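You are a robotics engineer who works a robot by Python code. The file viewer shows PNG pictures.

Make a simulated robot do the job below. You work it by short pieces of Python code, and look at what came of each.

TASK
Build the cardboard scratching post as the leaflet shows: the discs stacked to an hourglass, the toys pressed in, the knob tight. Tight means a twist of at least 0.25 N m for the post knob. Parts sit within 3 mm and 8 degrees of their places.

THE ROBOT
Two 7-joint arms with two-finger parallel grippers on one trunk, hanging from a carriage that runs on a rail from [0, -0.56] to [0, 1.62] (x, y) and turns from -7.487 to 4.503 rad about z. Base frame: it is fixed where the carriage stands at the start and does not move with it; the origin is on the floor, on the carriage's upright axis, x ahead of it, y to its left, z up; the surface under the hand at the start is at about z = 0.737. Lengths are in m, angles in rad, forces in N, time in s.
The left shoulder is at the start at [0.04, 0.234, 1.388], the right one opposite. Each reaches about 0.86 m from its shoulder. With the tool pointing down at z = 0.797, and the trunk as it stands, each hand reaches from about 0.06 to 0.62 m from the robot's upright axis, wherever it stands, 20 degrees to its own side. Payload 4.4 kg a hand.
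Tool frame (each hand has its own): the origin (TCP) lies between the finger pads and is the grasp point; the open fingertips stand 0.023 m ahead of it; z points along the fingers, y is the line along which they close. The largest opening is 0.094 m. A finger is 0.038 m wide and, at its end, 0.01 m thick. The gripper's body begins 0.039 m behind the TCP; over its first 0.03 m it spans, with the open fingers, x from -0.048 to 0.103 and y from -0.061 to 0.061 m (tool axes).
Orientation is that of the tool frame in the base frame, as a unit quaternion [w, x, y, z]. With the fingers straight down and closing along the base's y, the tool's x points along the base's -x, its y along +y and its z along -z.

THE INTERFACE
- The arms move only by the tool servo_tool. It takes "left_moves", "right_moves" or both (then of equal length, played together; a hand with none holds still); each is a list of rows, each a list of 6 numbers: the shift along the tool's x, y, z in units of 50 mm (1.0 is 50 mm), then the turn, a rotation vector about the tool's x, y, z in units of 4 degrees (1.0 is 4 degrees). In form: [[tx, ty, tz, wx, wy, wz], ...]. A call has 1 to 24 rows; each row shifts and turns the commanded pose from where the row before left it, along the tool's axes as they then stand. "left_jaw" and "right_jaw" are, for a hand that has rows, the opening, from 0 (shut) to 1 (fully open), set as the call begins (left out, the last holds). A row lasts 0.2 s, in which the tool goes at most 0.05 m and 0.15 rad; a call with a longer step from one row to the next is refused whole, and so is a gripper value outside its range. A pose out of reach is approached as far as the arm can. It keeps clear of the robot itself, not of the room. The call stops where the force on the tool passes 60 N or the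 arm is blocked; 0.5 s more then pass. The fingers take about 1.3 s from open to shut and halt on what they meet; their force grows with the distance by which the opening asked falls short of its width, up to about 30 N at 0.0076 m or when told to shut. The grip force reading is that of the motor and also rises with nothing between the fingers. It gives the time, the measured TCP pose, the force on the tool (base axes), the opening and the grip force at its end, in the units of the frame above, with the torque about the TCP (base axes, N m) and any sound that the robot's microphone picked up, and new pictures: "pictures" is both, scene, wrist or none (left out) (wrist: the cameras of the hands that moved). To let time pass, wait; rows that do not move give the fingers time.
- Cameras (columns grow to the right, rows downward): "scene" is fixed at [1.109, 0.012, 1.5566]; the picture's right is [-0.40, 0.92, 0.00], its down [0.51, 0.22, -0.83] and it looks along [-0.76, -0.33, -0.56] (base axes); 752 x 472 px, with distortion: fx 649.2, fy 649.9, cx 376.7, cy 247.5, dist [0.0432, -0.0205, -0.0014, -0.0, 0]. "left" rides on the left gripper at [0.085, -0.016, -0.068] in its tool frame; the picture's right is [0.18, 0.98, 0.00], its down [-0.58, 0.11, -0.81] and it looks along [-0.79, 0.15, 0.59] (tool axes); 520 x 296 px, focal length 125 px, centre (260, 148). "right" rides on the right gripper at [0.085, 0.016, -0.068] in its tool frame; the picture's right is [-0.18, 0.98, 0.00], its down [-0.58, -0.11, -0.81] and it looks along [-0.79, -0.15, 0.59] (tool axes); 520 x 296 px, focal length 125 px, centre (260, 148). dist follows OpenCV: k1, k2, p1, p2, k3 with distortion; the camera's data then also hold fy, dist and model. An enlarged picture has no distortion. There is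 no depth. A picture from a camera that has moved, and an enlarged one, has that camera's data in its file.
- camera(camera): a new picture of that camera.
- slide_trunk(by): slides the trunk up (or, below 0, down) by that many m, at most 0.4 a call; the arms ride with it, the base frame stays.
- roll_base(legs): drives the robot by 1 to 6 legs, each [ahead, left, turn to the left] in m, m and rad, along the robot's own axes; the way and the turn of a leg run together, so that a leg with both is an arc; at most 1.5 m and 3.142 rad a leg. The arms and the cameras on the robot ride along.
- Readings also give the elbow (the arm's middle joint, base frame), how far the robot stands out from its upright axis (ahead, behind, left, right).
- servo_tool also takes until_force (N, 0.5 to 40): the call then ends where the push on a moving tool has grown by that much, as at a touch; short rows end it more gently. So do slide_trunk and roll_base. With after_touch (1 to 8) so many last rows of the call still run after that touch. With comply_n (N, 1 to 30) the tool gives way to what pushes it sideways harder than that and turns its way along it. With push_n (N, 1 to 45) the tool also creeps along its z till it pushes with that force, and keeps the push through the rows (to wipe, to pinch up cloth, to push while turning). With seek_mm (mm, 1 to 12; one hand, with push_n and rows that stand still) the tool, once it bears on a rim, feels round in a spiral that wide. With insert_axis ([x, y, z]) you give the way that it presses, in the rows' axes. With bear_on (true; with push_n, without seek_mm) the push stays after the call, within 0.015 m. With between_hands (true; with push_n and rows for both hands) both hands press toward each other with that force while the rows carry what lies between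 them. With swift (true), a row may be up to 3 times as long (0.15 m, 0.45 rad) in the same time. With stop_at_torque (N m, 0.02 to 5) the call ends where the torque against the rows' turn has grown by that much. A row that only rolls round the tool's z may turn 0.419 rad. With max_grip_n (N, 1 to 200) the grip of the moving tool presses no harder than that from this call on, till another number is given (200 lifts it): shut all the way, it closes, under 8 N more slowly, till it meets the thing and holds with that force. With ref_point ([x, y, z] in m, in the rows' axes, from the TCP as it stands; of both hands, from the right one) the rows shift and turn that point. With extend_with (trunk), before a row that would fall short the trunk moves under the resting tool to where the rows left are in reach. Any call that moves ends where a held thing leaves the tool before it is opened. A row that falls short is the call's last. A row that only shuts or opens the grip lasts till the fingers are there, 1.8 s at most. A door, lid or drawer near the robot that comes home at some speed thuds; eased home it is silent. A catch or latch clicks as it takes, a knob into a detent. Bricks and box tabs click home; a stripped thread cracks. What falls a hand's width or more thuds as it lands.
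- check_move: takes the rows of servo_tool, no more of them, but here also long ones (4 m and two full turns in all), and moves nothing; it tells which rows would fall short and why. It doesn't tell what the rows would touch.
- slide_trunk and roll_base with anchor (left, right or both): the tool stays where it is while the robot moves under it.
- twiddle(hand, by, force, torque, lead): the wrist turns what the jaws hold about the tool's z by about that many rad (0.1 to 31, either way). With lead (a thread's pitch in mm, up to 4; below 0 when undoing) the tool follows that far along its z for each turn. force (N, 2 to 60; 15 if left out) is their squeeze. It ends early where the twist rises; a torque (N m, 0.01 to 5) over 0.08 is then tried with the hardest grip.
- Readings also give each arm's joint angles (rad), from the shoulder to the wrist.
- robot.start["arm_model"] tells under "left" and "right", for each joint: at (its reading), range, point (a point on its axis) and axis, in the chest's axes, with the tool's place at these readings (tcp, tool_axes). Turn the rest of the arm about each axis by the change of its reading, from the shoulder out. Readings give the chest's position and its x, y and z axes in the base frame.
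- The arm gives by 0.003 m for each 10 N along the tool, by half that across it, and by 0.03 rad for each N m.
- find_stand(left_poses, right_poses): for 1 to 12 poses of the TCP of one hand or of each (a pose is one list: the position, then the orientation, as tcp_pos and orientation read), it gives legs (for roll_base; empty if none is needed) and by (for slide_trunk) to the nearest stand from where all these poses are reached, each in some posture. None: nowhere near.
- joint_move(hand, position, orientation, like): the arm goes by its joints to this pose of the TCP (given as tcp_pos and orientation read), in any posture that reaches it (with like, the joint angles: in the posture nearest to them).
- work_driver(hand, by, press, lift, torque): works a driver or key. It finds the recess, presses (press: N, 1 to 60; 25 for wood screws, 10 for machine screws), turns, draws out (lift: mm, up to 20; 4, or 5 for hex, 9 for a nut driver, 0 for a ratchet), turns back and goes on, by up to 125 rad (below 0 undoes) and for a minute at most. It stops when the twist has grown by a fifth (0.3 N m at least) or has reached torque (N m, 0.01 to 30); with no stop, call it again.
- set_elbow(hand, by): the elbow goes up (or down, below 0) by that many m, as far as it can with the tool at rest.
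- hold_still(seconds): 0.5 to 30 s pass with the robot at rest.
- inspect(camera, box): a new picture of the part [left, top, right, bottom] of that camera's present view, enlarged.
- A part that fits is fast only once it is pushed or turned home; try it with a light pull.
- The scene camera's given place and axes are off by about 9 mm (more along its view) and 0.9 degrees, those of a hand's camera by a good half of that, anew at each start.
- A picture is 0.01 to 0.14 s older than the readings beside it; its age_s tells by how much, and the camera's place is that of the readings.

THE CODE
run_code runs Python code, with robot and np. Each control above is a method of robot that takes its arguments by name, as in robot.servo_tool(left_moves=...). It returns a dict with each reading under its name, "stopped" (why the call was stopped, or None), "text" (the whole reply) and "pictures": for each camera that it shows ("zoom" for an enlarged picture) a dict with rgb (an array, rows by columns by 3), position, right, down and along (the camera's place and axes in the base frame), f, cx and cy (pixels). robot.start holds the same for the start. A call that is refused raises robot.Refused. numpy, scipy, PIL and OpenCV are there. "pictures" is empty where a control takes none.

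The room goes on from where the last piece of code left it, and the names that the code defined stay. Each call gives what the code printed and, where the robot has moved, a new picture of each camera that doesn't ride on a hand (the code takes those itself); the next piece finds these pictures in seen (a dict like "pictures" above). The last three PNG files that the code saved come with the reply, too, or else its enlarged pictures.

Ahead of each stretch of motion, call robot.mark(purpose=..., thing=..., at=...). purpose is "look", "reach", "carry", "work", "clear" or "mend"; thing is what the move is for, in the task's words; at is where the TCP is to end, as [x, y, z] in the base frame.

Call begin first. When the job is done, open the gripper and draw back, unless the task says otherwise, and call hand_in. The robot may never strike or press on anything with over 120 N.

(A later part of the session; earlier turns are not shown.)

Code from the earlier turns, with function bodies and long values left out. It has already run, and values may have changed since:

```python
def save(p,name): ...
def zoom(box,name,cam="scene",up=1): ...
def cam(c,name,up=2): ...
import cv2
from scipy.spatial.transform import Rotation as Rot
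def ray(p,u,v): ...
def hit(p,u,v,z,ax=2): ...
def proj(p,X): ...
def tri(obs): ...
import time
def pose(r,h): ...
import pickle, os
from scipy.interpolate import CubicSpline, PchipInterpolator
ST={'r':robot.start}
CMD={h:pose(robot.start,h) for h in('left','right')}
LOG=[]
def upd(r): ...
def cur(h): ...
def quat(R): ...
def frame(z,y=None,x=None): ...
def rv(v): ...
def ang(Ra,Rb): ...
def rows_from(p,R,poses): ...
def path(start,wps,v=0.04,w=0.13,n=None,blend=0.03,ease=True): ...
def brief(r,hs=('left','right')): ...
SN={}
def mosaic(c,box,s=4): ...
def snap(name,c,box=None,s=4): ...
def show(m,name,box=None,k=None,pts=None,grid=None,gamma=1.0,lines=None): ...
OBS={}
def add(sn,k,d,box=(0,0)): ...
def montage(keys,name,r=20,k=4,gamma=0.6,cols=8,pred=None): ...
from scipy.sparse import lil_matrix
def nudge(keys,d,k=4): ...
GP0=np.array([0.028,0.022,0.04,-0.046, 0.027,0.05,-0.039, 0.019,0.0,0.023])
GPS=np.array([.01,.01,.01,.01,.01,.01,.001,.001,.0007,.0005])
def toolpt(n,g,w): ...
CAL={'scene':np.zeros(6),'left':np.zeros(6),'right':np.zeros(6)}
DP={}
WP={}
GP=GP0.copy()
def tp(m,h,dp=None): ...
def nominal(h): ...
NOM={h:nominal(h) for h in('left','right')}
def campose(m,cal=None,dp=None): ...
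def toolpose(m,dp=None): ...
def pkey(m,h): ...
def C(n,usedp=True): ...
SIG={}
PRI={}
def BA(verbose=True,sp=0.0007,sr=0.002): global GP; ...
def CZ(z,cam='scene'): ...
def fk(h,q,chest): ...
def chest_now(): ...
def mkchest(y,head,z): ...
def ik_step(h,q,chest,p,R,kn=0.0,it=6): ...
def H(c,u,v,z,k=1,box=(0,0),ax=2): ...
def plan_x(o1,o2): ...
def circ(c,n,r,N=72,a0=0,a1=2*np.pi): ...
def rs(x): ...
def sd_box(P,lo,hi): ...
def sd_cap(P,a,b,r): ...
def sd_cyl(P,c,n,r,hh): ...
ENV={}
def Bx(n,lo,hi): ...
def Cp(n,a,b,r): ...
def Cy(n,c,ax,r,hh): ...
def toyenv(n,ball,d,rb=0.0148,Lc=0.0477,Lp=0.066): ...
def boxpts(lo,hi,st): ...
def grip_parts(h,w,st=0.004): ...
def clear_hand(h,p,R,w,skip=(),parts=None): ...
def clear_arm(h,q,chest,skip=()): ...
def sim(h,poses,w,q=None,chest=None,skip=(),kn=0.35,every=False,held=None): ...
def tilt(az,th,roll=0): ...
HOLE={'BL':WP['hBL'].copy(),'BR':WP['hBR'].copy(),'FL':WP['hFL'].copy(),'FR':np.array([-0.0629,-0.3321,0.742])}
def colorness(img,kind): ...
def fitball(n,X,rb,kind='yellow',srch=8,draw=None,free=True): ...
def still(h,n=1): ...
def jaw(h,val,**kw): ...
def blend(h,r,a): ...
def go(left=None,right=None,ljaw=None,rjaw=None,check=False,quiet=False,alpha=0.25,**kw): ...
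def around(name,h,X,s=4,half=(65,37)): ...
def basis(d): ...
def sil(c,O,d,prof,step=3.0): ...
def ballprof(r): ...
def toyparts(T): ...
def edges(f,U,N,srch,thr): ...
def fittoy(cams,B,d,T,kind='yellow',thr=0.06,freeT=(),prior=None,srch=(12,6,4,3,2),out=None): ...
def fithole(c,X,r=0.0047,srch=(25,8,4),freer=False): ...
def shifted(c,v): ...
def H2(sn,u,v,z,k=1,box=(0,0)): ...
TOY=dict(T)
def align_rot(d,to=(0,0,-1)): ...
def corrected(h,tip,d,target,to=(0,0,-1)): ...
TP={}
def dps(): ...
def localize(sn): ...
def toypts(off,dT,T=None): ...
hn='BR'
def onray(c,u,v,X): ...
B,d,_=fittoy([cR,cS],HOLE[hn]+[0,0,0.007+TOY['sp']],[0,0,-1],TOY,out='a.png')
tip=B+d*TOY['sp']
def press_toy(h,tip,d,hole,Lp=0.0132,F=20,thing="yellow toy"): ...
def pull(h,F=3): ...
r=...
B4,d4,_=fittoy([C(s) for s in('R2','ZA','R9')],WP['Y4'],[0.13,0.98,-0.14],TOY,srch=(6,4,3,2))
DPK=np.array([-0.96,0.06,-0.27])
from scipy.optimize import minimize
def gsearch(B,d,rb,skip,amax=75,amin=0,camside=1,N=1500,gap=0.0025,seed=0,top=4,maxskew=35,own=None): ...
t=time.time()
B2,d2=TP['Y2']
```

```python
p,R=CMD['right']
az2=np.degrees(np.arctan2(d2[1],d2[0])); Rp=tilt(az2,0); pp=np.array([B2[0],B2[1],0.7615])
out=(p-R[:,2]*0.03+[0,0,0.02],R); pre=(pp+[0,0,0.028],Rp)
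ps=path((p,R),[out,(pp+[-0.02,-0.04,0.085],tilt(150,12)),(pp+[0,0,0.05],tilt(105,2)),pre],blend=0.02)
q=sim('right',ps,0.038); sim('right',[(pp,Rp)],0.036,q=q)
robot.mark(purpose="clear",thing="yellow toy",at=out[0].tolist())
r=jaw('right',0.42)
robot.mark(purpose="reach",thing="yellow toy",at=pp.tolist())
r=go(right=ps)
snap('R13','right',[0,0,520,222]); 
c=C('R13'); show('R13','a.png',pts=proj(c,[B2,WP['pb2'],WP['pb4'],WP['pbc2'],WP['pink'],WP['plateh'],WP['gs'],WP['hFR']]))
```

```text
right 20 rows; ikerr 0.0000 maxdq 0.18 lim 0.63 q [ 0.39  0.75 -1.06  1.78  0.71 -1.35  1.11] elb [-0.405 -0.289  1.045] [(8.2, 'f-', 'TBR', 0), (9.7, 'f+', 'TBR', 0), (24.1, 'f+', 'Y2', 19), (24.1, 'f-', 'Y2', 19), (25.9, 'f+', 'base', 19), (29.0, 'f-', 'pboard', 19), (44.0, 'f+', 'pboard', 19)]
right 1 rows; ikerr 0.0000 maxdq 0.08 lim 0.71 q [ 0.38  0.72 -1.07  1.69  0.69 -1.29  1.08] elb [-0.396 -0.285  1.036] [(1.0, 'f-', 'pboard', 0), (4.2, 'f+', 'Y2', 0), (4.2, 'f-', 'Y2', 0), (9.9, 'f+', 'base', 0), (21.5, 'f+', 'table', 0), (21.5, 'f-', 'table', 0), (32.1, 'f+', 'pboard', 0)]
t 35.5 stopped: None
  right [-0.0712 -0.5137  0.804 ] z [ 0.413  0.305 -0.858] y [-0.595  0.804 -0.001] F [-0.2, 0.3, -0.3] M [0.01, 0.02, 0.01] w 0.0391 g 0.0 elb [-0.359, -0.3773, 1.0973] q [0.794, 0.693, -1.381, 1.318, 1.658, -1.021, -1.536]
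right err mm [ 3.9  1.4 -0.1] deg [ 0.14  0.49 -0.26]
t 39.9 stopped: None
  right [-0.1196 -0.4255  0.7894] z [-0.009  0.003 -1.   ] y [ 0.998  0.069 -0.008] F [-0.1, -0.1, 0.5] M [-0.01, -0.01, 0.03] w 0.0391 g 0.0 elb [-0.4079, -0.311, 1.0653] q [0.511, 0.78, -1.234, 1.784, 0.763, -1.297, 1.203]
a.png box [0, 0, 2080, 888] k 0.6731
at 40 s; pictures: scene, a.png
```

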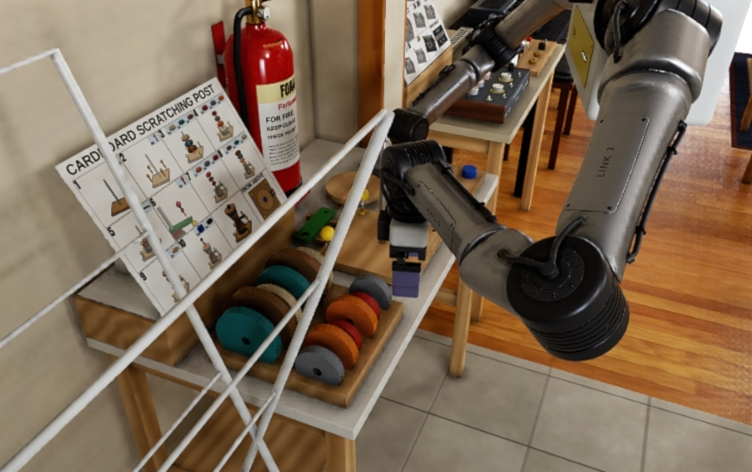

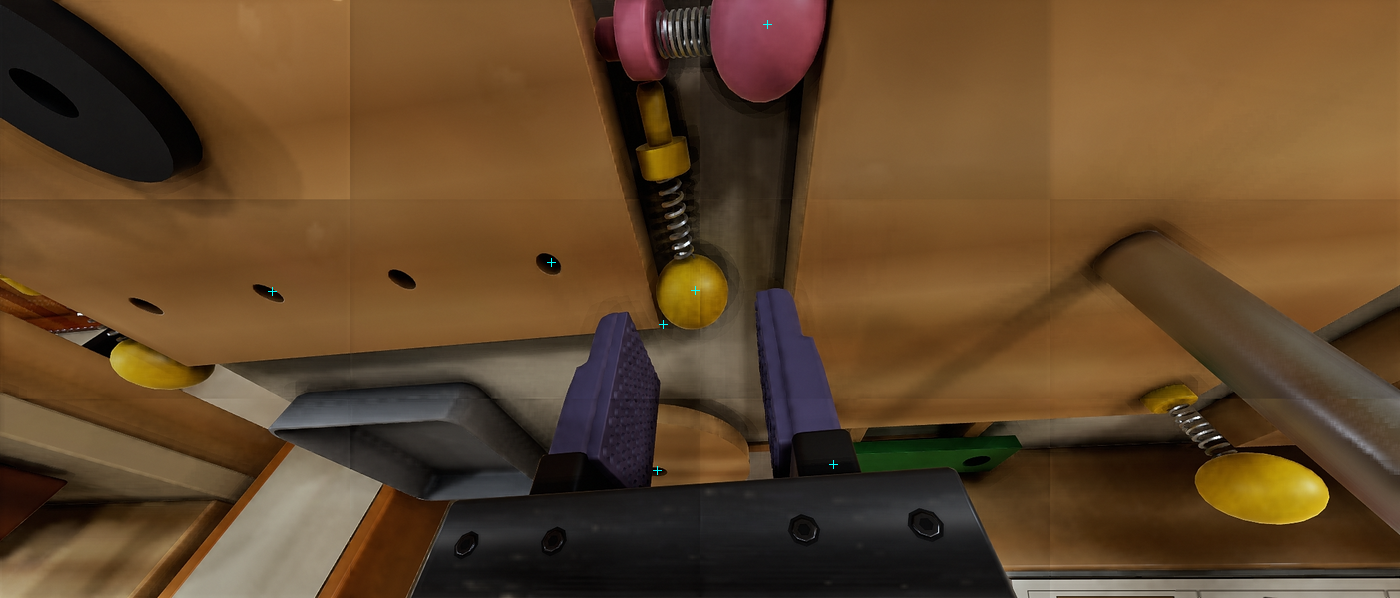

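```python
TOFF={'left':np.zeros(6),'right':np.zeros(6)}
def totrue(h,p,R,to=None):
    o=(TOFF if to is None else to)[h]; return p+R@o[3:],R@rv(o[:3])
def torep(h,p,R):
    o=TOFF[h]; Q=R@rv(o[:3]).T; return p-Q@o[3:],Q
def toolpose(m,dp=None,to=None):
    if '_tp' not in m:
        Cm=Rot.from_matrix(np.stack([m['right'],m['down'],m['along']],1)).as_matrix(); P,Q=NOM[m['cam']]; R=Cm@Q.T; m['_tp']=(m['position']-R@P,R)
    p,R=m['_tp']
    if dp is not None: p=p+dp[3:]; R=rv(dp[:3])@R
    return totrue(m['cam'],p,R,to)
def campose(m,cal=None,dp=None,to=None):
    c=(CAL if cal is None else cal)[m['cam']]
    if m['cam']=='scene':
        if '_C' not in m: m['_C']=Rot.from_matrix(np.stack([m['right'],m['down'],m['along']],1)).as_matrix()
        return m['position']+c[3:], rv(c[:3])@m['_C']
    P,Q=NOM[m['cam']]; p,R=toolpose(m,dp,to); return p+R@(P+c[3:]), R@rv(c[:3])@Q
def rv(v):
    v=np.array(v,float); return cv2.Rodrigues(v)[0]
def BA(verbose=False,sp=0.001,sr=0.003,iters=6):
    global GP
    obs=list(OBS.items()); cnt={}
    for (s,n),uv in obs:
        if ':' not in n: cnt.setdefault(n,[]).append((s,uv))
    wn=[n for n in cnt if np.ptp(np.array([SN[s]['position'] for s,_ in cnt[n]]),axis=0).max()>0.02]
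    obs=[o for o in obs if ':' in o[0][1] or o[0][1] in wn]
    for n in wn:
        if n not in WP: WP[n]=tri([(C(s),*uv) for s,uv in cnt[n]])[0]
    def hand_of(s,n):
        m=SN[s]; out=[]
        if n[:2]=='t:': return out
        if m['cam']!='scene': out.append(pkey(m,m['cam']))
        if n[:2] in('L:','R:'): out.append(pkey(m,'left' if n[0]=='L' else 'right'))
        return out
    HK=[hand_of(s,n) for (s,n),uv in obs]; pk=list(dict.fromkeys(k for ks in HK for k in ks))
    cams=['scene','left','right']; iT={'left':18,'right':24}; iG=30; iP=iG+len(GP0); iW=iP+6*len(pk)
    x0=np.concatenate([CAL[c] for c in cams]+[TOFF['left'],TOFF['right'],GP]+[DP.get(k,np.zeros(6)) for k in pk]+[WP[n] for n in wn])
    pi={k:iP+6*i for i,k in enumerate(pk)}; wi={n:iW+3*i for i,n in enumerate(wn)}
    pri=[(n,a,v,sg) for n in wn if n in PRI for a,v,sg in PRI[n]]
    mu=np.zeros(iW); mu[iG:iP]=GP0; sg0=np.concatenate([[.016]*3+[.01]*3]+[[.01]*3+[.006]*3]*2+[[.004]*3+[.0015]*3]*2+[GPS]+[[sr]*3+[sp]*3]*len(pk))
    def res(x):
        cal={c:x[6*i:6*i+6] for i,c in enumerate(cams)}; to={h:x[i:i+6] for h,i in iT.items()}; g=x[iG:iP]; out=[]; cp={}
        for ((s,n),uv),hk in zip(obs,HK):
            m=SN[s]
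            if n[:2]=='t:':
                P,Q=NOM[m['cam']]; c=cal[m['cam']]; p,R=P+c[3:],rv(c[:3])@Q; X=toolpt(n[2:],g,m['width'][m['cam']])
            else:
                if s not in cp: cp[s]=campose(m,cal,x[pi[hk[0]]:pi[hk[0]]+6] if m['cam']!='scene' else None,to)
                p,R=cp[s]
                if ':' in n:
                    h='left' if n[0]=='L' else 'right'; k=pi[hk[-1]]; q,Q=totrue(h,*tp(m,h,x[k:k+6]),to); X=q+Q@toolpt(n[2:],g,m['width'][h])
                else: X=x[wi[n]:wi[n]+3]
            c=R.T@(X-p); sg={'s':1.0,'r':4.0,'f':2.5}[n[2]] if ':' in n else SIG.get(n,1.0)
            out.append([(m['f']*c[0]/c[2]+m['cx']-uv[0])/sg,(m['f']*c[1]/c[2]+m['cy']-uv[1])/sg])
        return np.concatenate([np.ravel(out),(x[:iW]-mu)/sg0,[(x[wi[n]+a]-v)/sg for n,a,v,sg in pri]])
    nr=len(res(x0)); S=lil_matrix((nr,len(x0)),dtype=int)
    for j,(((s,n),uv),hk) in enumerate(zip(obs,HK)):
        ci=6*cams.index(SN[s]['cam']); cols=list(range(ci,ci+6))
        for k in hk: cols+=list(range(pi[k],pi[k]+6))+list(range(iT[k[0]],iT[k[0]]+6))
        cols+=list(range(iG,iP)) if ':' in n else list(range(wi[n],wi[n]+3))
        S[2*j,cols]=1; S[2*j+1,cols]=1
    for i in range(iW): S[2*len(obs)+i,i]=1
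    for j,(n,a,v,sg) in enumerate(pri): S[2*len(obs)+iW+j,wi[n]+a]=1
    from scipy.optimize._numdiff import approx_derivative, group_columns
    S=S.tocsr(); grp=group_columns(S); x=x0.copy(); no=2*len(obs)
    for it in range(iters):
        r=res(x); w=np.ones(nr); e=np.linalg.norm(r[:no].reshape(-1,2),axis=1)
        if it>1: w[:no]=np.repeat(1/np.sqrt(1+(e/2.5)**2),2)
        J=approx_derivative(res,x,method='2-point',abs_step=1e-6,sparsity=(S,grp)).toarray()*w[:,None]; Hh=J.T@J; x=x-np.linalg.solve(Hh,J.T@(r*w))
    r=res(x); sd=np.sqrt(np.diag(np.linalg.inv(Hh)))
    for i,c in enumerate(cams):
        CAL[c]=x[6*i:6*i+6]
        if verbose: print(c,'deg',np.degrees(CAL[c][:3]).round(2),'mm',(CAL[c][3:]*1000).round(1))
    for h,i in iT.items():
        TOFF[h]=x[i:i+6]
        if verbose: print('toff',h,np.degrees(TOFF[h][:3]).round(2),(TOFF[h][3:]*1000).round(1),'sd',(sd[i+3:i+6]*1000).round(1))
    GP=x[iG:iP]
    for k in pk: DP[k]=x[pi[k]:pi[k]+6]
    for n in wn: WP[n]=x[wi[n]:wi[n]+3]
    e=r[:no].reshape(-1,2); en=np.linalg.norm(e,axis=1); print('BA n',len(obs),'median',np.median(en).round(2),'big:',[(obs[j][0],e[j].round(1).tolist()) for j in np.argsort(-en)[:12] if en[j]>2.5])
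n0=len(OBS)
add('R13',0.6731,{'pb1':(146,306),'pb2':(268,293),'pb3':(402,279),'pb4':(548,264),'pbc2':(660,327),'gb':(976,461)})
keys=list(OBS)[n0:]; montage(keys,'a.png',r=30,k=3,cols=6,gamma=0.8)
uv,_,_=fitball('R13',WP['Y2'],0.0149,srch=10); OBS[('R13','Y2')]=uv
BA(True); print(GP*1000); dps()
for n in ['hBR','hBL','hFL','hFR','Y2','Y4','pink','pb1','pb2','pb4','pbc1','pbc2','pbc4','tabc2','gs','gb','plateh']: print(n,WP[n])
```

```text
R13 ball uv [1028.4  435.2] r at that range 14.59 mm inl 75 centre for rb [-0.1251 -0.4294  0.7308]
scene deg [ 0.97 -0.6  -0.32] mm [ 1.6  8.3 -8.3]
left deg [-0.12 -0.31 -0.27] mm [ 6.   0.3 -4.3]
right deg [ 0.41 -0.13 -0.  ] mm [-2.6 -1.7  5.9]
toff left [-0.07 -0.01  0.1 ] [ 0.2 -0.6  0.1] sd [1.  1.  1.1]
toff right [-0.1  -0.07  0.07] [1.  1.1 1.2] sd [0.6 0.6 0.8]
BA n 151 median 0.35 big: []
[ 26.1126  21.5547  39.2954 -47.8435  25.1754  47.0144 -38.8927  18.273
   0.6926  23.1116]
left [ 0.4454 -0.0506  1.0096] [ 0.03  0.   -0.01] [-0.   0.3 -0.2]
right [ 0.358  -0.2798  1.1101] [0.07 0.04 0.02] [ 0.1 -0.1 -0.1]
right [ 0.3141 -0.4259  0.9809] [-0.02 -0.02  0.  ] [0.  0.1 0. ]
left [0.3298 0.2707 1.0411] [-0.01  0.03  0.02] [0. 0. 0.]
right [-0.1693 -0.4222  1.1099] [-0.09 -0.08 -0.01] [ 0.2 -0.7  0.3]
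left [ 0.3512 -0.2437  1.0407] [-0.06 -0.04 -0.01] [-0.3 -0.2  0.2]
right [-0.2564 -0.3667  0.8609] [ 0.06 -0.05 -0.05] [ 0.4  0.9 -0.3]
right [-0.2837 -0.4275  0.811 ] [-0.04 -0.06  0.04] [ 0.   0.3 -0.3]
right [ 0.1104 -0.512   0.8265] [-0.   -0.01  0.  ] [0.3 0.  0.3]
left [ 0.3517 -0.2424  0.9596] [ 0.03  0.02 -0.06] [-0.3  0.2 -0.1]
right [-0.0751 -0.5166  0.8213] [-0.04  0.03 -0.  ] [-0.5 -0.8 -1.2]
right [-0.1196 -0.4255  0.7894] [ 0.   -0.03  0.02] [-0.  -0.1 -0.3]
hBR [-0.0624 -0.5071  0.7421]
hBL [ 0.1128 -0.5072  0.7423]
hFL [ 0.113  -0.3314  0.7424]
hFR [-0.0624 -0.3315  0.742 ]
Y2 [-0.1236 -0.4262  0.7327]
Y4 [-0.409  -0.4394  0.732 ]
pink [-0.0976 -0.3538  0.7371]
pb1 [-0.3545 -0.4046  0.7373]
pb2 [-0.2944 -0.4045  0.7376]
pb4 [-0.1745 -0.4045  0.7377]
pbc1 [-0.3891 -0.4391  0.7374]
pbc2 [-0.1397 -0.4393  0.7371]
pbc4 [-0.3897 -0.3004  0.737 ]
tabc2 [-0.4177 -0.2707  0.7162]
gs [-0.0369 -0.5891  0.7398]
gb [ 0.065 -0.589  0.74 ]
plateh [-0.1724 -0.5773  0.744 ]
at 40 s; pictures: a.png
```

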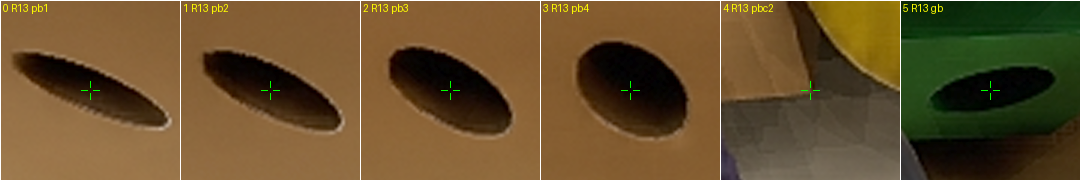

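```python
print([ (n,(m['poses']['right'][1].T@(m['position']-m['poses']['right'][0])*1000).round(1)) for n,m in SN.items() if m['cam']=='right'])
def cur(h): return totrue(h,*pose(ST['r'],h))
def blend(h,r,a):
    p,R=totrue(h,*pose(r,h)); q,Q=CMD[h]; CMD[h]=(q+a*(p-q), rv(a*Rot.from_matrix(R@Q.T).as_rotvec())@Q)
def mosaic_pose_fix(m): m['poses']={h:pose(ST['r'],h) for h in('left','right')}; return m
def snap(name,c,box=None,s=4):
    if box is None: box=[0,0,520,222] if c!='scene' else [0,0,752,472]
    m=mosaic_pose_fix(mosaic(c,box,s)); SN[name]=m; pickle.dump(m,open('sn_'+name+'.pkl','wb')); return m
def go(left=None,right=None,ljaw=None,rjaw=None,check=False,quiet=False,alpha=0.6,**kw):
    a={}; n=max(len(x) for x in (left,right) if x is not None)
    for h,ps,j in(('left',left,ljaw),('right',right,rjaw)):
        if ps is None: continue
        ps=list(ps)+[ps[-1]]*(n-len(ps))
        a[h+'_moves']=rows_from(*torep(h,*CMD[h]),[torep(h,np.array(p,float),R) for p,R in ps])
        if j is not None and not check: a[h+'_jaw']=float(j)
    if check:
        r=robot.check_move(**a); print(r['text']); return r
    r=upd(robot.servo_tool(**a,**kw)); LOG.append(r['text'])
    for h,ps in(('left',left),('right',right)):
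        if ps is not None:
            CMD[h]=(np.array(ps[-1][0],float),ps[-1][1]); p,R=cur(h); e=p-ps[-1][0]
            if not quiet: print(h,'err mm',(e*1000).round(1),'deg',np.degrees(Rot.from_matrix(R@ps[-1][1].T).as_rotvec()).round(2))
            blend(h,r,1.0 if (r['stopped'] or np.linalg.norm(e)>0.005 or any(k in kw for k in('push_n','comply_n'))) else alpha)
    if not quiet: brief(r,[h for h,ps in(('left',left),('right',right)) if ps is not None])
    extra=[l for l in r['text'].split('\n') if not any(l.startswith(s) for s in('clock','left_','right_','left joints','right joints','trunk travel','robot x','stands out','chest','stopped in row'))]
    if extra: print(extra)
    return r
def brief(r,hs=('left','right')):
    print('t',r['clock'],'stopped:',r['stopped'] and r['stopped'][:110])
    for h in hs:
        p,R=totrue(h,*pose(r,h)); print(' ',h,p,'z',R[:,2].round(3),'y',R[:,1].round(3),'F',r[h+'_wrist_force'],'M',r[h+'_moment'],'w',r[h+'_gripper_width'],'g',r[h+'_gripper_force'],'elb',r[h+'_elbow'],'q',r[h+'_joint angles'])
CMD['left']=cur('left'); localize('R13')
for n in('BL','BR','FL','FR'): HOLE[n]=WP['h'+n].copy()
B2,d2,_=fittoy([C(s) for s in('R2','ZB','R13')],WP['Y2'],d2,TOY,srch=(6,4,3,2))
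Rp=tilt(np.degrees(np.arctan2(d2[1],d2[0])),0); pp=np.array([B2[0],B2[1],0.7604])
r=go(right=[(pp+[0,0,z],Rp) for z in(0.015,0.005,0.002,0.0,-0.0015,-0.003)],until_force=2.5)
```

```text
[('R0', array([ 85.8,  17.7, -68.3])), ('R1', array([ 85.1,  17.2, -68.6])), ('R2', array([ 86.8,  15.3, -67.7])), ('R3', array([ 85.6,  16.1, -68.2])), ('R4', array([ 85.4,  16.6, -68.6])), ('R5', array([ 85.3,  17.8, -66.7])), ('R6', array([ 84.4,  15.6, -67.3])), ('R7', array([ 85.4,  15.9, -67.2])), ('R9', array([ 83.5,  15.2, -68.7])), ('R10', array([ 83.1,  15.2, -68.9])), ('R11', array([ 82.9,  16.2, -67.9])), ('R12', array([ 85.7,  15. , -67.2])), ('R13', array([ 85.8,  16.4, -68.4]))]
localize right moved CMD by [ 3.2  2.1 -1.4] [-0.11  0.14 -0.12]
B [-0.1236 -0.4266  0.7317] d [-0.0615  0.9938 -0.0922] tip [-0.1276 -0.3622  0.7257] n [149, 94, 53, 61, 111, 4, 126, 103, 89] med 0.74 {}
right err mm [-0.7 -0.7  3.1] deg [ 0.18 -0.02 -0.05]
t 42.1 stopped: stopped in row 6 (right hand): the force on the tool changed by as much as was asked; the commanded pose now l
  right [-0.1242 -0.4272  0.7605] z [ 0.     0.003 -1.   ] y [0.998 0.061 0.001] F [-0.1, -0.1, 1.6] M [0.0, 0.03, -0.03] w 0.0391 g 0.0 elb [-0.4012, -0.3116, 1.0543] q [0.487, 0.759, -1.234, 1.702, 0.752, -1.232, 1.169]
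at 42 s; pictures: scene
```

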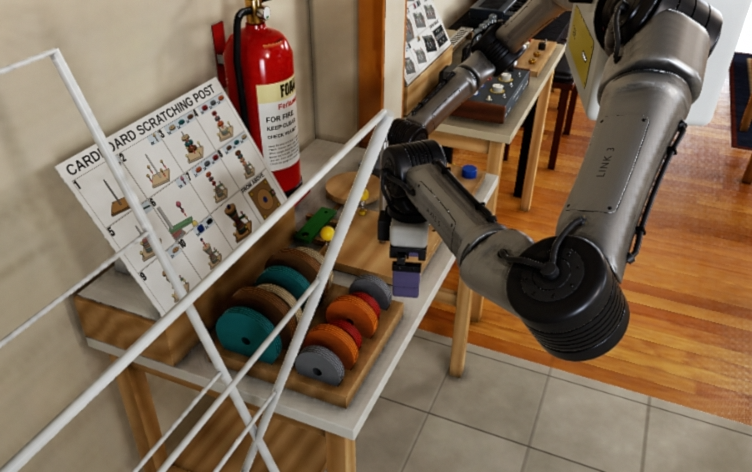

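```python
old={h:NOM[h] for h in NOM}
for h,s in(('left',-1),('right',1)):
    Pn=np.array([0.085,s*0.016,-0.068]); Qn=nominal(h)[1]; P,Q=NOM[h]
    TOFF[h][3:]-=(P-Pn); CAL[h][3:]+=(P-Pn); NOM[h]=(Pn,Qn)
for m in SN.values(): m.pop('_tp',None)
BA(True,sp=0.0007)
def campose_now(h):
    z=dict(robot.camera(camera=h)['pictures'][h]); z['cam']=h; z['position']=np.array(z['position']); return toolpose(z)
def cur(h):
    p,R=totrue(h,*pose(ST['r'],h)); q,Q=campose_now(h); return (p+q)/2, rv(0.5*Rot.from_matrix(Q@R.T).as_rotvec())@R
def blend(h,r,a):
    p,R=cur(h); q,Q=CMD[h]; CMD[h]=(q+a*(p-q), rv(a*Rot.from_matrix(R@Q.T).as_rotvec())@Q)
print(cur('right')[0],campose_now('right')[0],CMD['right'][0])
p,R=CMD['right']
r=go(right=[(p+[0,0,0.0008],R)],alpha=0.3)
r=jaw('right',0.0,max_grip_n=6)
snap('R14','right',[195,40,325,188]); show('R14','a.png')
```

```text
scene deg [ 1.02 -0.58 -0.37] mm [ 2.6  6.7 -8. ]
left deg [-0.13 -0.3  -0.2 ] mm [ 6.2  0.2 -4. ]
right deg [ 0.41 -0.09  0.06] mm [-2.1 -0.3  5.7]
toff left [-0.09 -0.04  0.08] [-0.1 -0.9 -0.1] sd [0.9 0.9 1. ]
toff right [-0.09 -0.12  0.04] [0.7 0.1 1.2] sd [0.5 0.4 0.7]
BA n 151 median 0.33 big: []
[-0.1247 -0.4267  0.7611] [-0.1241 -0.4259  0.7617] [-0.1242 -0.4272  0.7605]
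right err mm [-0.5  0.1  0.7] deg [-0.09 -0.03  0.06]
t 42.6 stopped: None
  right [-0.1242 -0.4277  0.7623] z [ 0.002  0.001 -1.   ] y [0.998 0.062 0.002] F [0.7, -0.8, 0.5] M [-0.03, -0.02, 0.01] w 0.0391 g 0.0 elb [-0.4012, -0.3116, 1.0543] q [0.489, 0.761, -1.234, 1.703, 0.756, -1.234, 1.169]
t 44.9 stopped: None
  right [-0.1244 -0.4274  0.7656] z [ 0.01  -0.007 -1.   ] y [0.998 0.064 0.01 ] F [1.4, 0.5, 7.1] M [-0.01, -0.01, 0.0] w 0.0203 g 5.2 elb [-0.4023, -0.3089, 1.0536] q [0.487, 0.766, -1.23, 1.717, 0.749, -1.232, 1.175]
a.png box [0, 0, 520, 592] k 1.6892
at 45 s; pictures: scene, a.png
```

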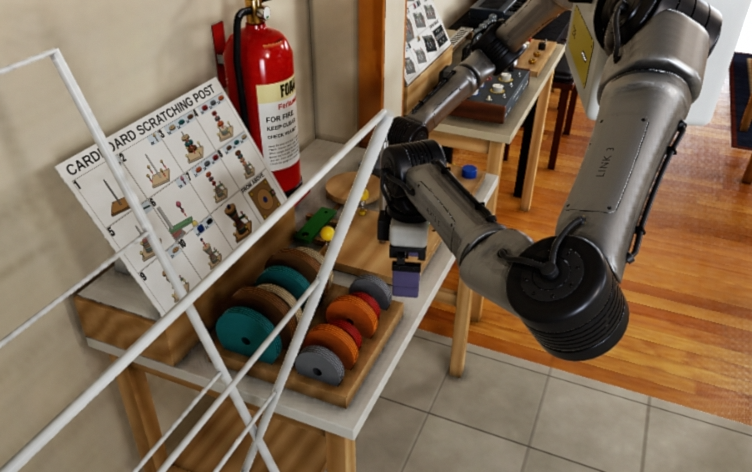

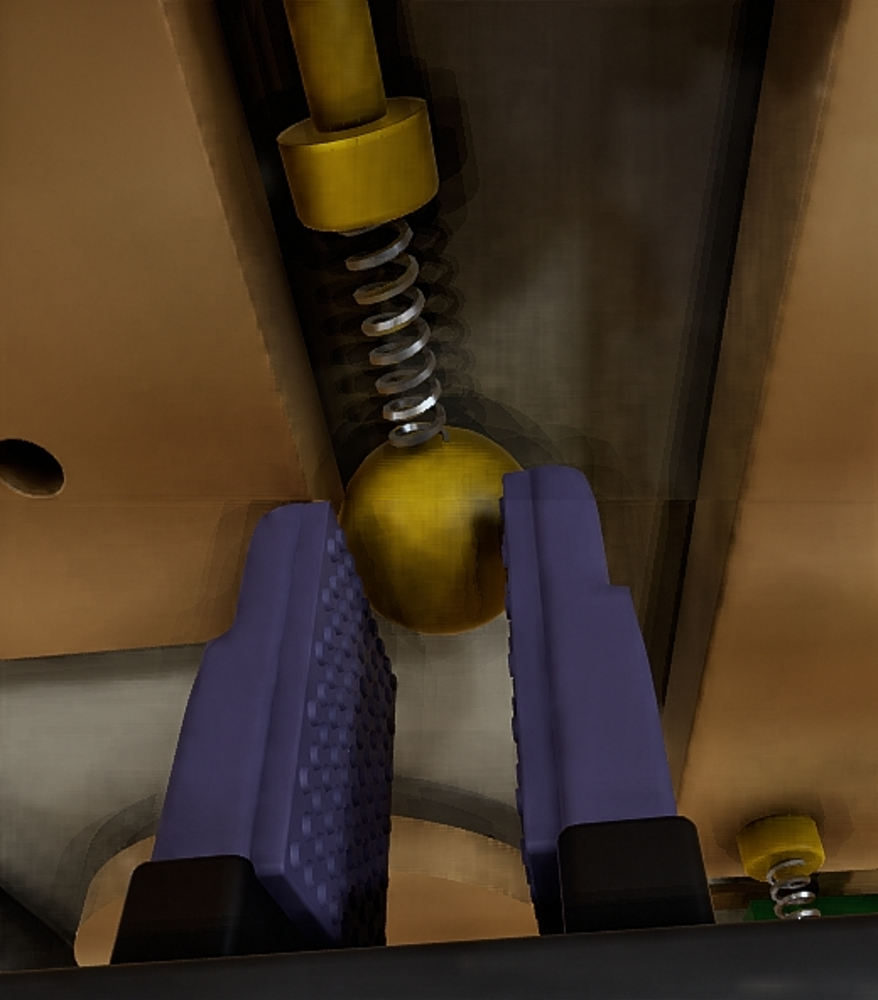

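```python
pc,Rc=CMD['right']; zt=pc[2]
robot.mark(purpose="mend",thing="yellow toy",at=[-0.126,-0.39,zt])
r=jaw('right',0.36,max_grip_n=200)
dh=np.array([d2[0],d2[1],0]); dh/=np.linalg.norm(dh)
ph=np.array([B2[0],B2[1],zt])+dh*0.0355
print([(round(a*1000,1),b,c) for a,b,c in clear_hand('right',ph,Rc,0.034,['Y2'])[:5]])
r=go(right=path(CMD['right'],[(ph+[0,0,0.0008],Rc)],v=0.02,ease=False),until_force=4,alpha=0.3)
snap('R15','right',[195,40,325,188]); show('R15','a.png',pts=proj(C('R15'),[B2,WP['pb4'],WP['pbc2']]))
```

```text
t 47.0 stopped: None
  right [-0.123  -0.4281  0.7677] z [ 0.01  -0.007 -1.   ] y [0.998 0.064 0.01 ] F [-0.5, -0.2, 1.3] M [-0.03, 0.0, -0.02] w 0.034 g 0.2 elb [-0.4016, -0.3116, 1.0557] q [0.489, 0.766, -1.229, 1.719, 0.75, -1.236, 1.173]
[(0.9, 'f-', 'pboard'), (3.3, 'f+', 'pink'), (13.4, 'f+', 'base'), (21.2, 'f-', 'pink'), (21.4, 'f-', 'table')]
right err mm [-1.2  0.7 -0.1] deg [-0.27 -0.29 -0.16]
t 48.9 stopped: None
  right [-0.1271 -0.3919  0.7629] z [ 0.004 -0.002 -1.   ] y [0.998 0.059 0.004] F [0.2, 0.7, 0.6] M [-0.04, 0.01, -0.03] w 0.034 g 0.1 elb [-0.4125, -0.2961, 1.053] q [0.428, 0.785, -1.241, 1.798, 0.688, -1.244, 1.246]
a.png box [0, 0, 520, 592] k 1.6892
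at 49 s; pictures: scene, a.png
```

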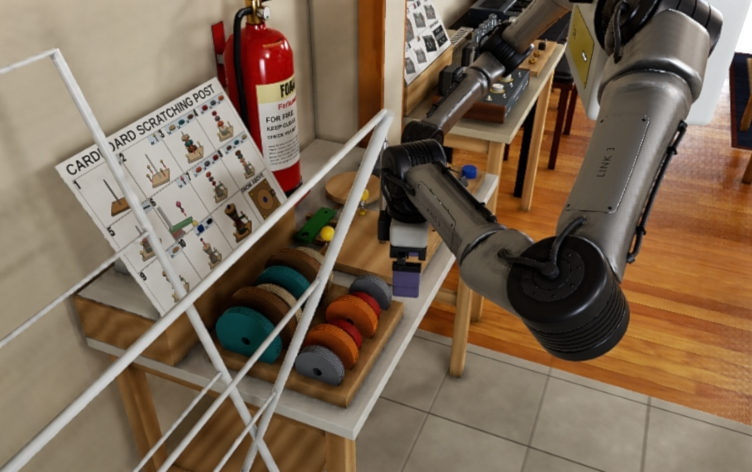

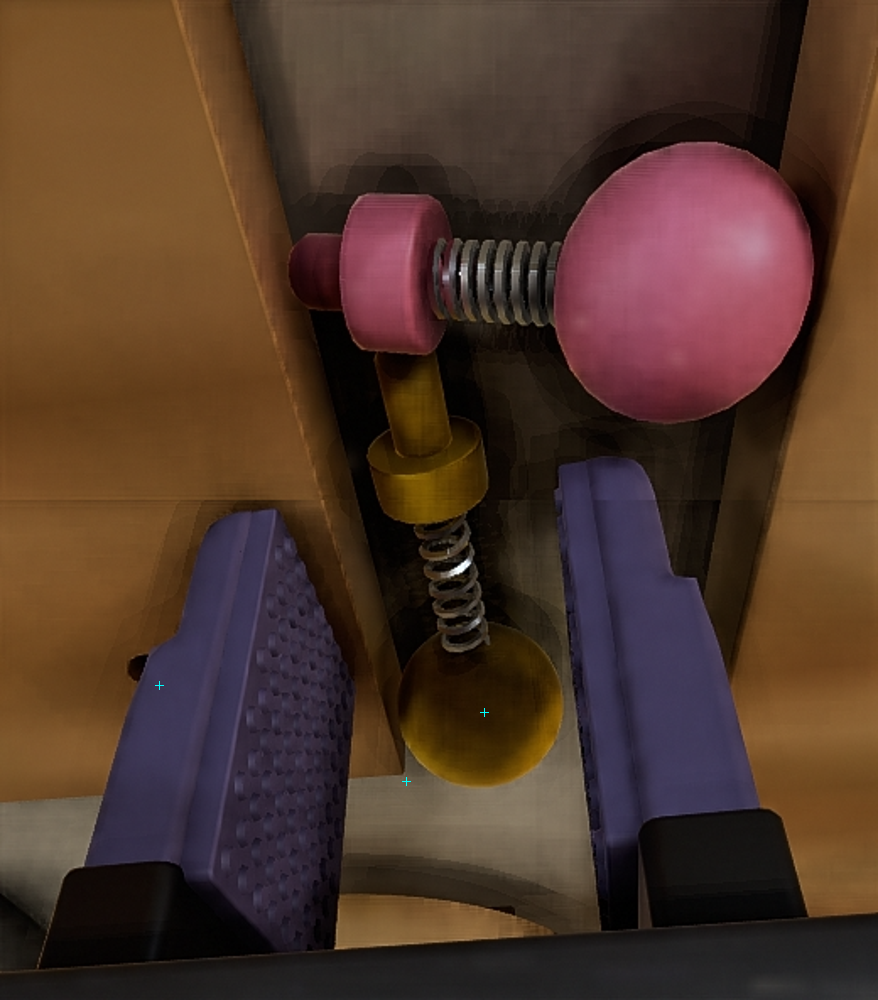

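```python
add('R15',1.6892,{'pbc2':(404,773)})
for s,n,rb,kd in(('R15','Y2',0.0149,'yellow'),('R15','pink',0.013,'pink'),('R13','pink',0.013,'pink')):
    uv,_,_=fitball(s,WP[n],rb,kd,srch=14); OBS[(s,n)]=uv
BA(sp=0.0008); localize('R15'); print(CMD['right'][0],WP['Y2'],WP['pink'],WP['pbc2'])
PINK=dict(rb=0.013,rc=0.0078,s0=0.0235,s1=0.0315,rp=0.0038,sp=0.041)
Bp,dp_,PINK=fittoy([C('R15'),C('R13'),C('R3')],WP['pink'],[-0.96,0.06,-0.27],PINK,kind='pink',thr=0.03,freeT=('rb','s0','s1','sp'),out='a.png')
# hooking path
B2=WP['Y2'].copy(); pts=np.array([[B2[0],B2[1]],[B2[0]+0.001,-0.440],[-0.1235,-0.452],[-0.129,-0.464],[-0.137,-0.4735],[-0.146,-0.4815]])
col=B2[:2]+d2[:2]*0.0477; hp=[]
cs=CubicSpline(np.concatenate([[0],np.cumsum(np.linalg.norm(np.diff(pts,axis=0),axis=1))]),pts); Ltot=cs.x[-1]
for s in np.linspace(0,Ltot,100):
    b=cs(s); u=col-b; col=b+u/np.linalg.norm(u)*0.0475
dn=np.append((col-b)/0.0475*0.99,-0.14); print('end',b,dn)
for s in np.linspace(0,Ltot,9):
    b=cs(s); t=cs(s,1); t/=np.linalg.norm(t); u=0.6*(-t)+0.4*d2[:2] ; u/=np.linalg.norm(u)
    hp.append((np.array([*(b+u*0.0307),0.7620]),tilt(np.degrees(np.arctan2(u[1],u[0])),0)))
sim('right',hp,0.013,skip=['Y2']); print([np.round(p,4) for p,R in hp])
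```

```text
R15 ball uv [283.9 417.3] r at that range 14.55 mm inl 66 centre for rb [-0.1245 -0.4276  0.729 ]
R15 ball uv [401.7 173.1] r at that range 13.02 mm inl 73 centre for rb [-0.0974 -0.3516  0.7364]
R13 ball uv [1138.8   40.4] r at that range 13.06 mm inl 51 centre for rb [-0.0968 -0.3537  0.738 ]
BA n 155 median 0.33 big: []
localize right moved CMD by [-0.1  0.3  0.1] [-0.16 -0.31 -0.17]
[-0.1262 -0.3906  0.7623] [-0.1236 -0.4255  0.7328] [-0.0968 -0.3533  0.7373] [-0.1395 -0.4387  0.7373]
B [-0.0967 -0.3534  0.737 ] d [-0.9566  0.0258 -0.2904] tip [-0.1379 -0.3523  0.7245] n [230, 65, 67, 181, 51, 58, 99, 72, 32] med 0.47 {'rb': np.float64(13.11), 's0': np.float64(26.76), 's1': np.float64(32.98), 'sp': np.float64(43.05)}
tmp.png box [110, 21, 520, 312] k 1.1402
tmp.png box [823, 0, 1290, 214] k 1.0008
tmp.png box [1321, 35, 1604, 292] k 1.6503
end [-0.146  -0.4815] [ 0.3392  0.9301 -0.14  ]
right 9 rows; ikerr 0.0000 maxdq 0.12 lim 0.71 q [ 0.39  0.7  -1.02  1.62  0.72 -1.3   1.58] elb [-0.39  -0.289  1.035] [(1.5, 'f-', 'pboard', 0), (10.9, 'f+', 'pink', 0), (12.9, 'f+', 'base', 5), (18.2, 'f-', 'pink', 0), (18.7, 'f+', 'pboard', 1), (20.3, 'body', 'TBR', 6), (22.0, 'f+', 'table', 0)]
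[array([-0.125 , -0.3949,  0.762 ]), array([-0.1254, -0.4029,  0.762 ]), array([-0.1237, -0.4109,  0.762 ]), array([-0.1209, -0.419 ,  0.762 ]), array([-0.1185, -0.4273,  0.762 ]), array([-0.119 , -0.4354,  0.762 ]), array([-0.1216, -0.4426,  0.762 ]), array([-0.1257, -0.4491,  0.762 ]), array([-0.131 , -0.4547,  0.762 ])]
at 49 s; pictures: a.png
```

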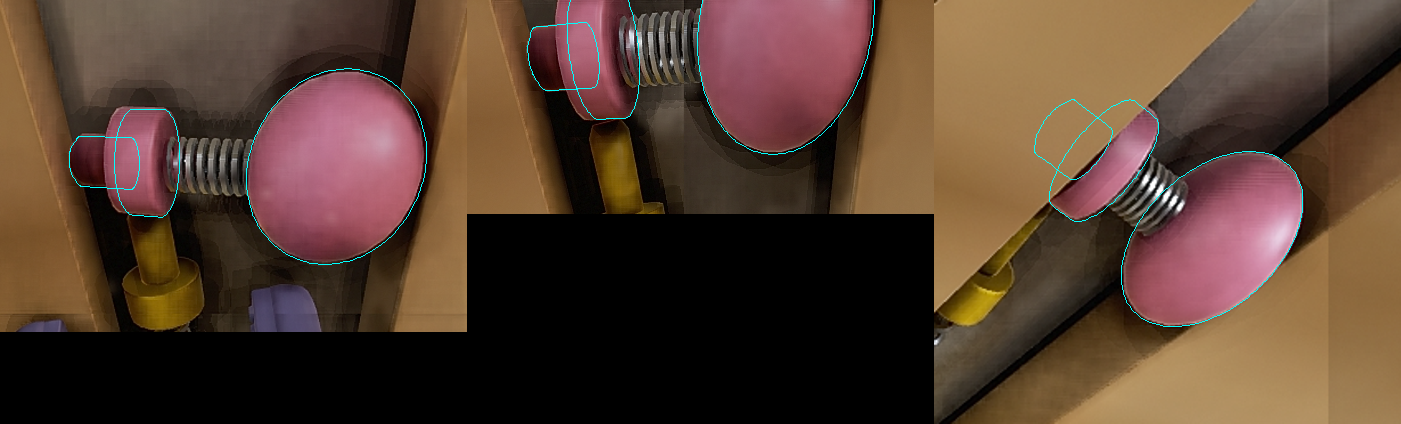

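```python
PINK.update(s1=0.0348)
r=jaw('right',0.14)
r=go(right=[(p+[0,0,-0.0003],R) for p,R in hp],until_force=6)
snap('R16','right',[130,0,390,222]); show('R16','a.png',pts=proj(C('R16'),[[-0.146,-0.4815,0.7325],WP['pb4'],WP['pbc2']]))
```

```text
t 49.6 stopped: None
  right [-0.127  -0.3916  0.7631] z [ 0.005 -0.001 -1.   ] y [0.998 0.058 0.005] F [0.8, -0.5, 0.3] M [-0.02, 0.02, 0.0] w 0.0128 g 0.0 elb [-0.411, -0.295, 1.0531] q [0.429, 0.784, -1.241, 1.796, 0.688, -1.244, 1.246]
Traceback (most recent call last):
  File "code51", line 3, in <module>
    r=go(right=[(p+[0,0,-0.0003],R) for p,R in hp],until_force=6)
  File "code47", line 18, in go
    r=upd(robot.servo_tool(**a,**kw)); LOG.append(r['text'])
          ~~~~~~~~~~~~~~~~^^^^^^^^^^
Refused: row 5 steps farther than a row can; nothing moved
at 50 s; pictures: scene
```

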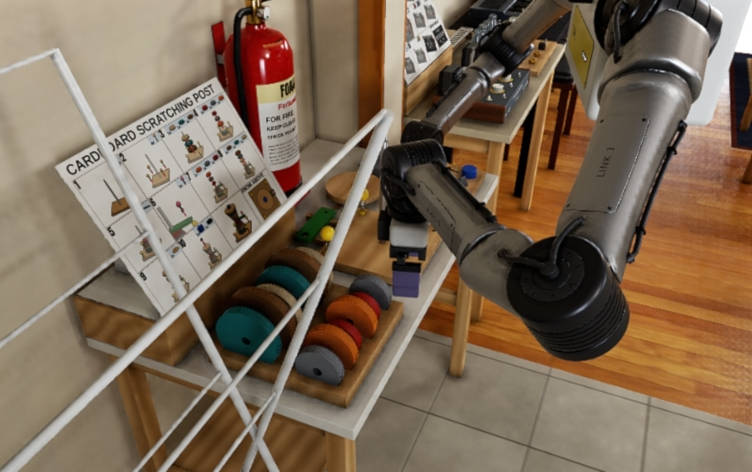

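```python
ps=path(CMD['right'],[(p+[0,0,-0.0003],R) for p,R in hp],v=0.008,w=0.08,blend=0.001,ease=False); print(len(ps))
r=go(right=ps,until_force=6)
snap('R16','right',[130,0,390,222]); show('R16','a.png',pts=proj(C('R16'),[[-0.146,-0.4815,0.7325],WP['pb4'],WP['pbc2']]))
```

```text
11
right err mm [ 1.  -0.7  0.7] deg [0.27 0.05 0.24]
t 52.9 stopped: None
  right [-0.1306 -0.4563  0.7626] z [-0.     0.004 -1.   ] y [ 0.874 -0.487 -0.002] F [0.2, -0.4, 0.2] M [0.0, 0.0, -0.04] w 0.0128 g 0.3 elb [-0.3913, -0.2989, 1.0423] q [0.435, 0.721, -1.08, 1.628, 0.756, -1.281, 1.606]
a.png box [0, 0, 1040, 888] k 1.1261
at 53 s; pictures: scene, a.png
```

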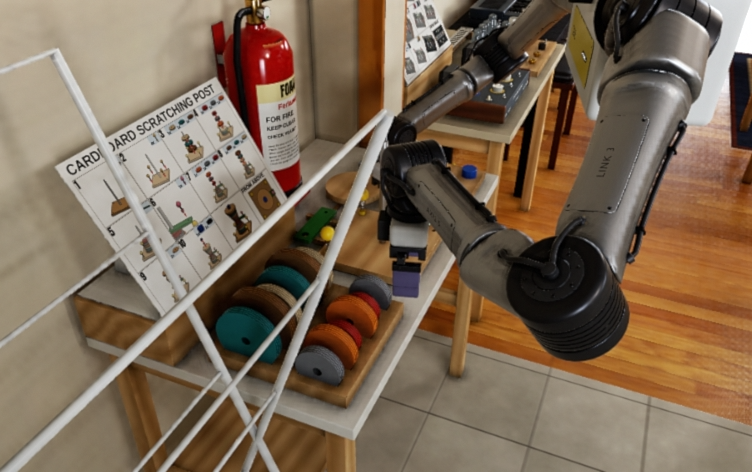

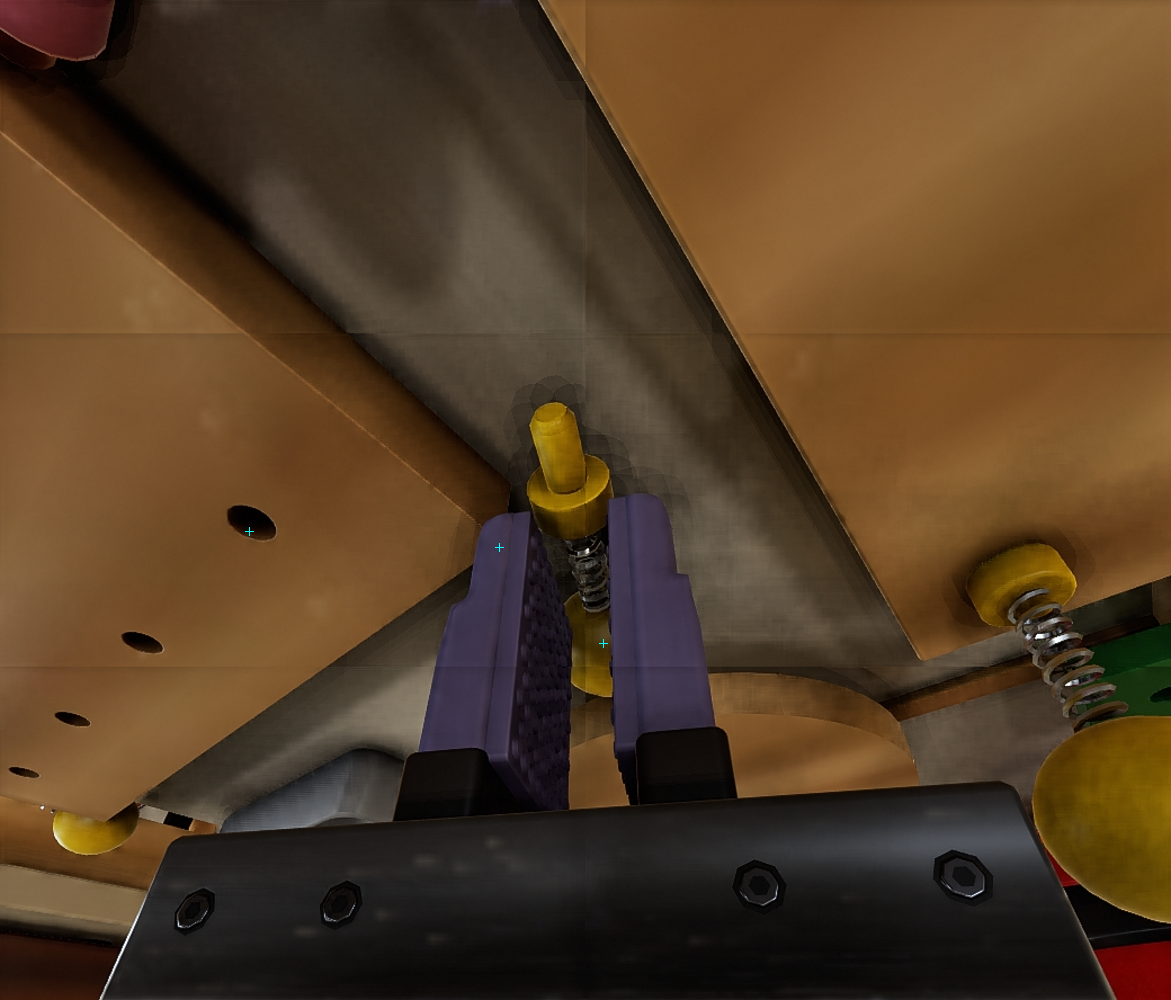

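```python
robot.mark(purpose="reach",thing="yellow toy",at=[-0.145,-0.48,0.748])
r=jaw('right',0.42)
snap('R17','right',[130,37,390,185]); 
add('R16',1.1261,{'pb4':(252,523),'pb3':(142,642),'pb2':(72,719),'pb1':(24,772),'cBR':(919,658)}); add('R2',2,{'cBR':(1066,633)},(600,0)); SIG['cBR']=1.5
n0=len(OBS)
for n in('pb4','pb3','pb2','pb1','cBR'):
    u,v=OBS[('R16',n)]; OBS[('R17',n)]=np.array([u-SN['R16']['cx']+SN['R17']['cx'],v-SN['R16']['cy']+SN['R17']['cy']])
keys=list(OBS)[n0:]; montage(keys,'a.png',r=30,k=3,cols=6,gamma=0.8)
for n in('pb4','pb3','pb2','pb1','cBR'): OBS.pop(('R16',n))
BA(sp=0.0008); localize('R17'); print(CMD['right'][0],WP['pbc2'])
B2n,d2n,_=fittoy([C('R17')],[-0.146,-0.4815,0.7325],[0.38,0.91,-0.14],TOY,prior=lambda B,d:[(B[2]-0.7324)/0.0001,(d[2]+0.14)/0.004],out='b.png')
```

```text
t 53.6 stopped: None
  right [-0.1306 -0.4564  0.7626] z [-0.     0.004 -1.   ] y [ 0.874 -0.487 -0.002] F [0.6, -0.3, -0.1] M [-0.04, 0.0, -0.01] w 0.04 g 0.1 elb [-0.3949, -0.2999, 1.0431] q [0.435, 0.721, -1.08, 1.628, 0.756, -1.281, 1.606]
BA n 161 median 0.34 big: []
localize right moved CMD by [ 0.2 -0.   1. ] [ 0.17 -0.01  0.2 ]
[-0.1301 -0.4552  0.7631] [-0.1393 -0.4387  0.7373]
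B [-0.1459 -0.4822  0.7301] d [ 0.3797  0.9182 -0.1132] tip [-0.1213 -0.4227  0.7227] n [129, 15, 11] med 0.23 {}
tmp.png box [381, 131, 649, 523] k 2.0386
at 54 s; pictures: scene, a.png, b.png
```

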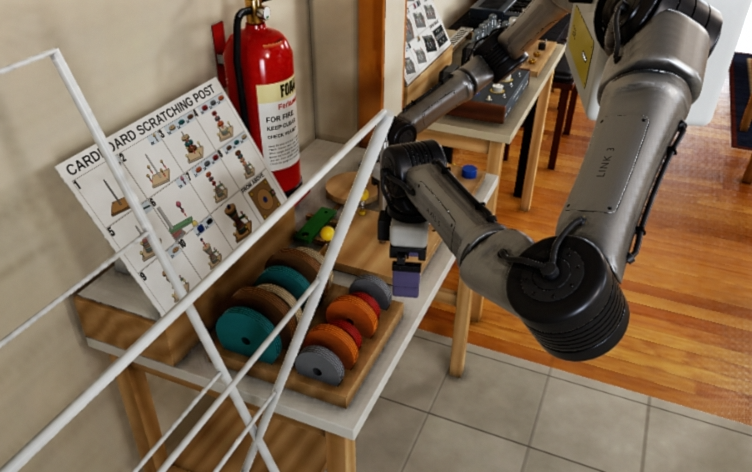

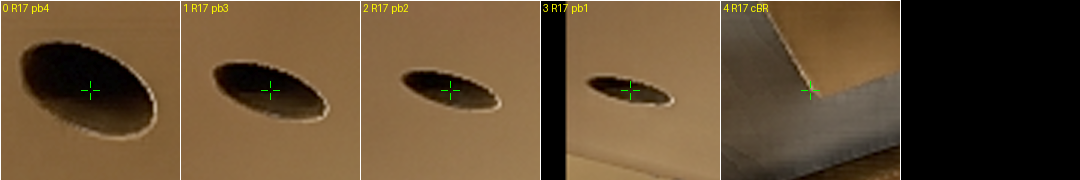

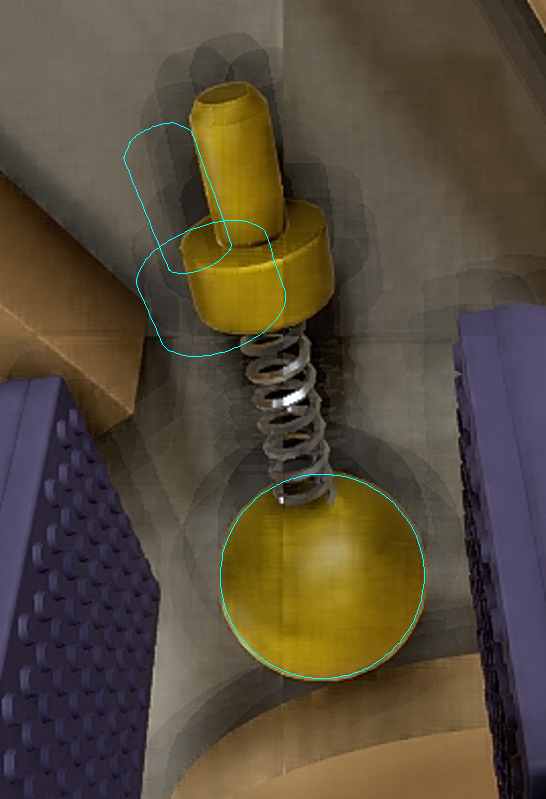

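```python
nudge(keys,{4:(10,7)},k=3)
c=C('R17'); bx=(381,131); kk=2.0386
b0=H(c,322,578,0.7322,kk,bx); t0=H(c,226,97,0.723,kk,bx); print(b0,t0,np.linalg.norm(t0-b0))
B2n,d2n,_=fittoy([c],b0,t0-b0,TOY,prior=lambda B,d:[(B[2]-0.7322)/0.00003],srch=(20,12,6,4,3,2),out='b.png')
az=np.degrees(np.arctan2(-d2n[1],-d2n[0])); print(az)
toyenv('Y2',B2n,d2n,Lp=0.0648); toyenv('pink',Bp,dp_,0.013,0.031,0.043)
Bx('pboard',[-0.3895,-0.4387,0.717],[-0.1393,-0.2995,0.7374]); Cy('plate',[*WP['plateh'][:2],0.737],[0,0,1],0.0728,0.0072)
for n in('BL','BR','FL','FR'): HOLE[n]=WP['h'+n].copy()
toyenv('TBL',HOLE['BL']+[0,0,0.0516],[0,0,-1]); toyenv('TBR',HOLE['BR']+[0,0,0.0516],[0,0,-1])
for th in(25,30,35):
    Rg=tilt(az,th,180); s,c_=np.sin(np.radians(th)),np.cos(np.radians(th)); m=0.0135/(s+c_); off=np.array([-0.019+m,0,0.023-m]); pg=B2n-Rg@off
    print('  ',th,'margin',round(m*1000,1),'alpha',np.degrees(np.arccos(Rg[:,2]@d2n)).round(0),[(round(a*1000,1),b,c) for a,b,c in clear_hand('right',pg,Rg,0.04)[:8]])
```

```text
[-0.1445 -0.4803  0.7322] [-0.1128 -0.4244  0.723 ] 0.06497626454044528
B [-0.1439 -0.4798  0.7335] d [ 0.4848  0.8624 -0.1457] tip [-0.1124 -0.4239  0.7241] n [111, 112, 125] med 0.45 {}
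tmp.png box [410, 112, 651, 527] k 1.9291
-119.34184461176409
   25 margin 10.2 alpha 57.0 [(0.6, 'f-', 'pboard'), (3.0, 'f+', 'table'), (3.0, 'f-', 'table'), (5.2, 'f+', 'Y2'), (5.2, 'f-', 'Y2'), (8.6, 'f+', 'plate'), (18.6, 'f-', 'plate'), (19.0, 'f+', 'base')]
   30 margin 9.9 alpha 52.0 [(1.8, 'f-', 'pboard'), (3.0, 'f+', 'table'), (3.0, 'f-', 'table'), (5.2, 'f+', 'Y2'), (5.2, 'f-', 'Y2'), (7.1, 'f+', 'plate'), (16.7, 'box', 'plate'), (16.9, 'f-', 'plate')]
   35 margin 9.7 alpha 47.0 [(3.0, 'f+', 'table'), (3.0, 'f-', 'table'), (4.2, 'f-', 'pboard'), (5.2, 'f-', 'Y2'), (5.2, 'f+', 'Y2'), (5.5, 'f+', 'plate'), (11.6, 'box', 'plate'), (14.8, 'f-', 'plate')]
at 54 s; pictures: b.png
```

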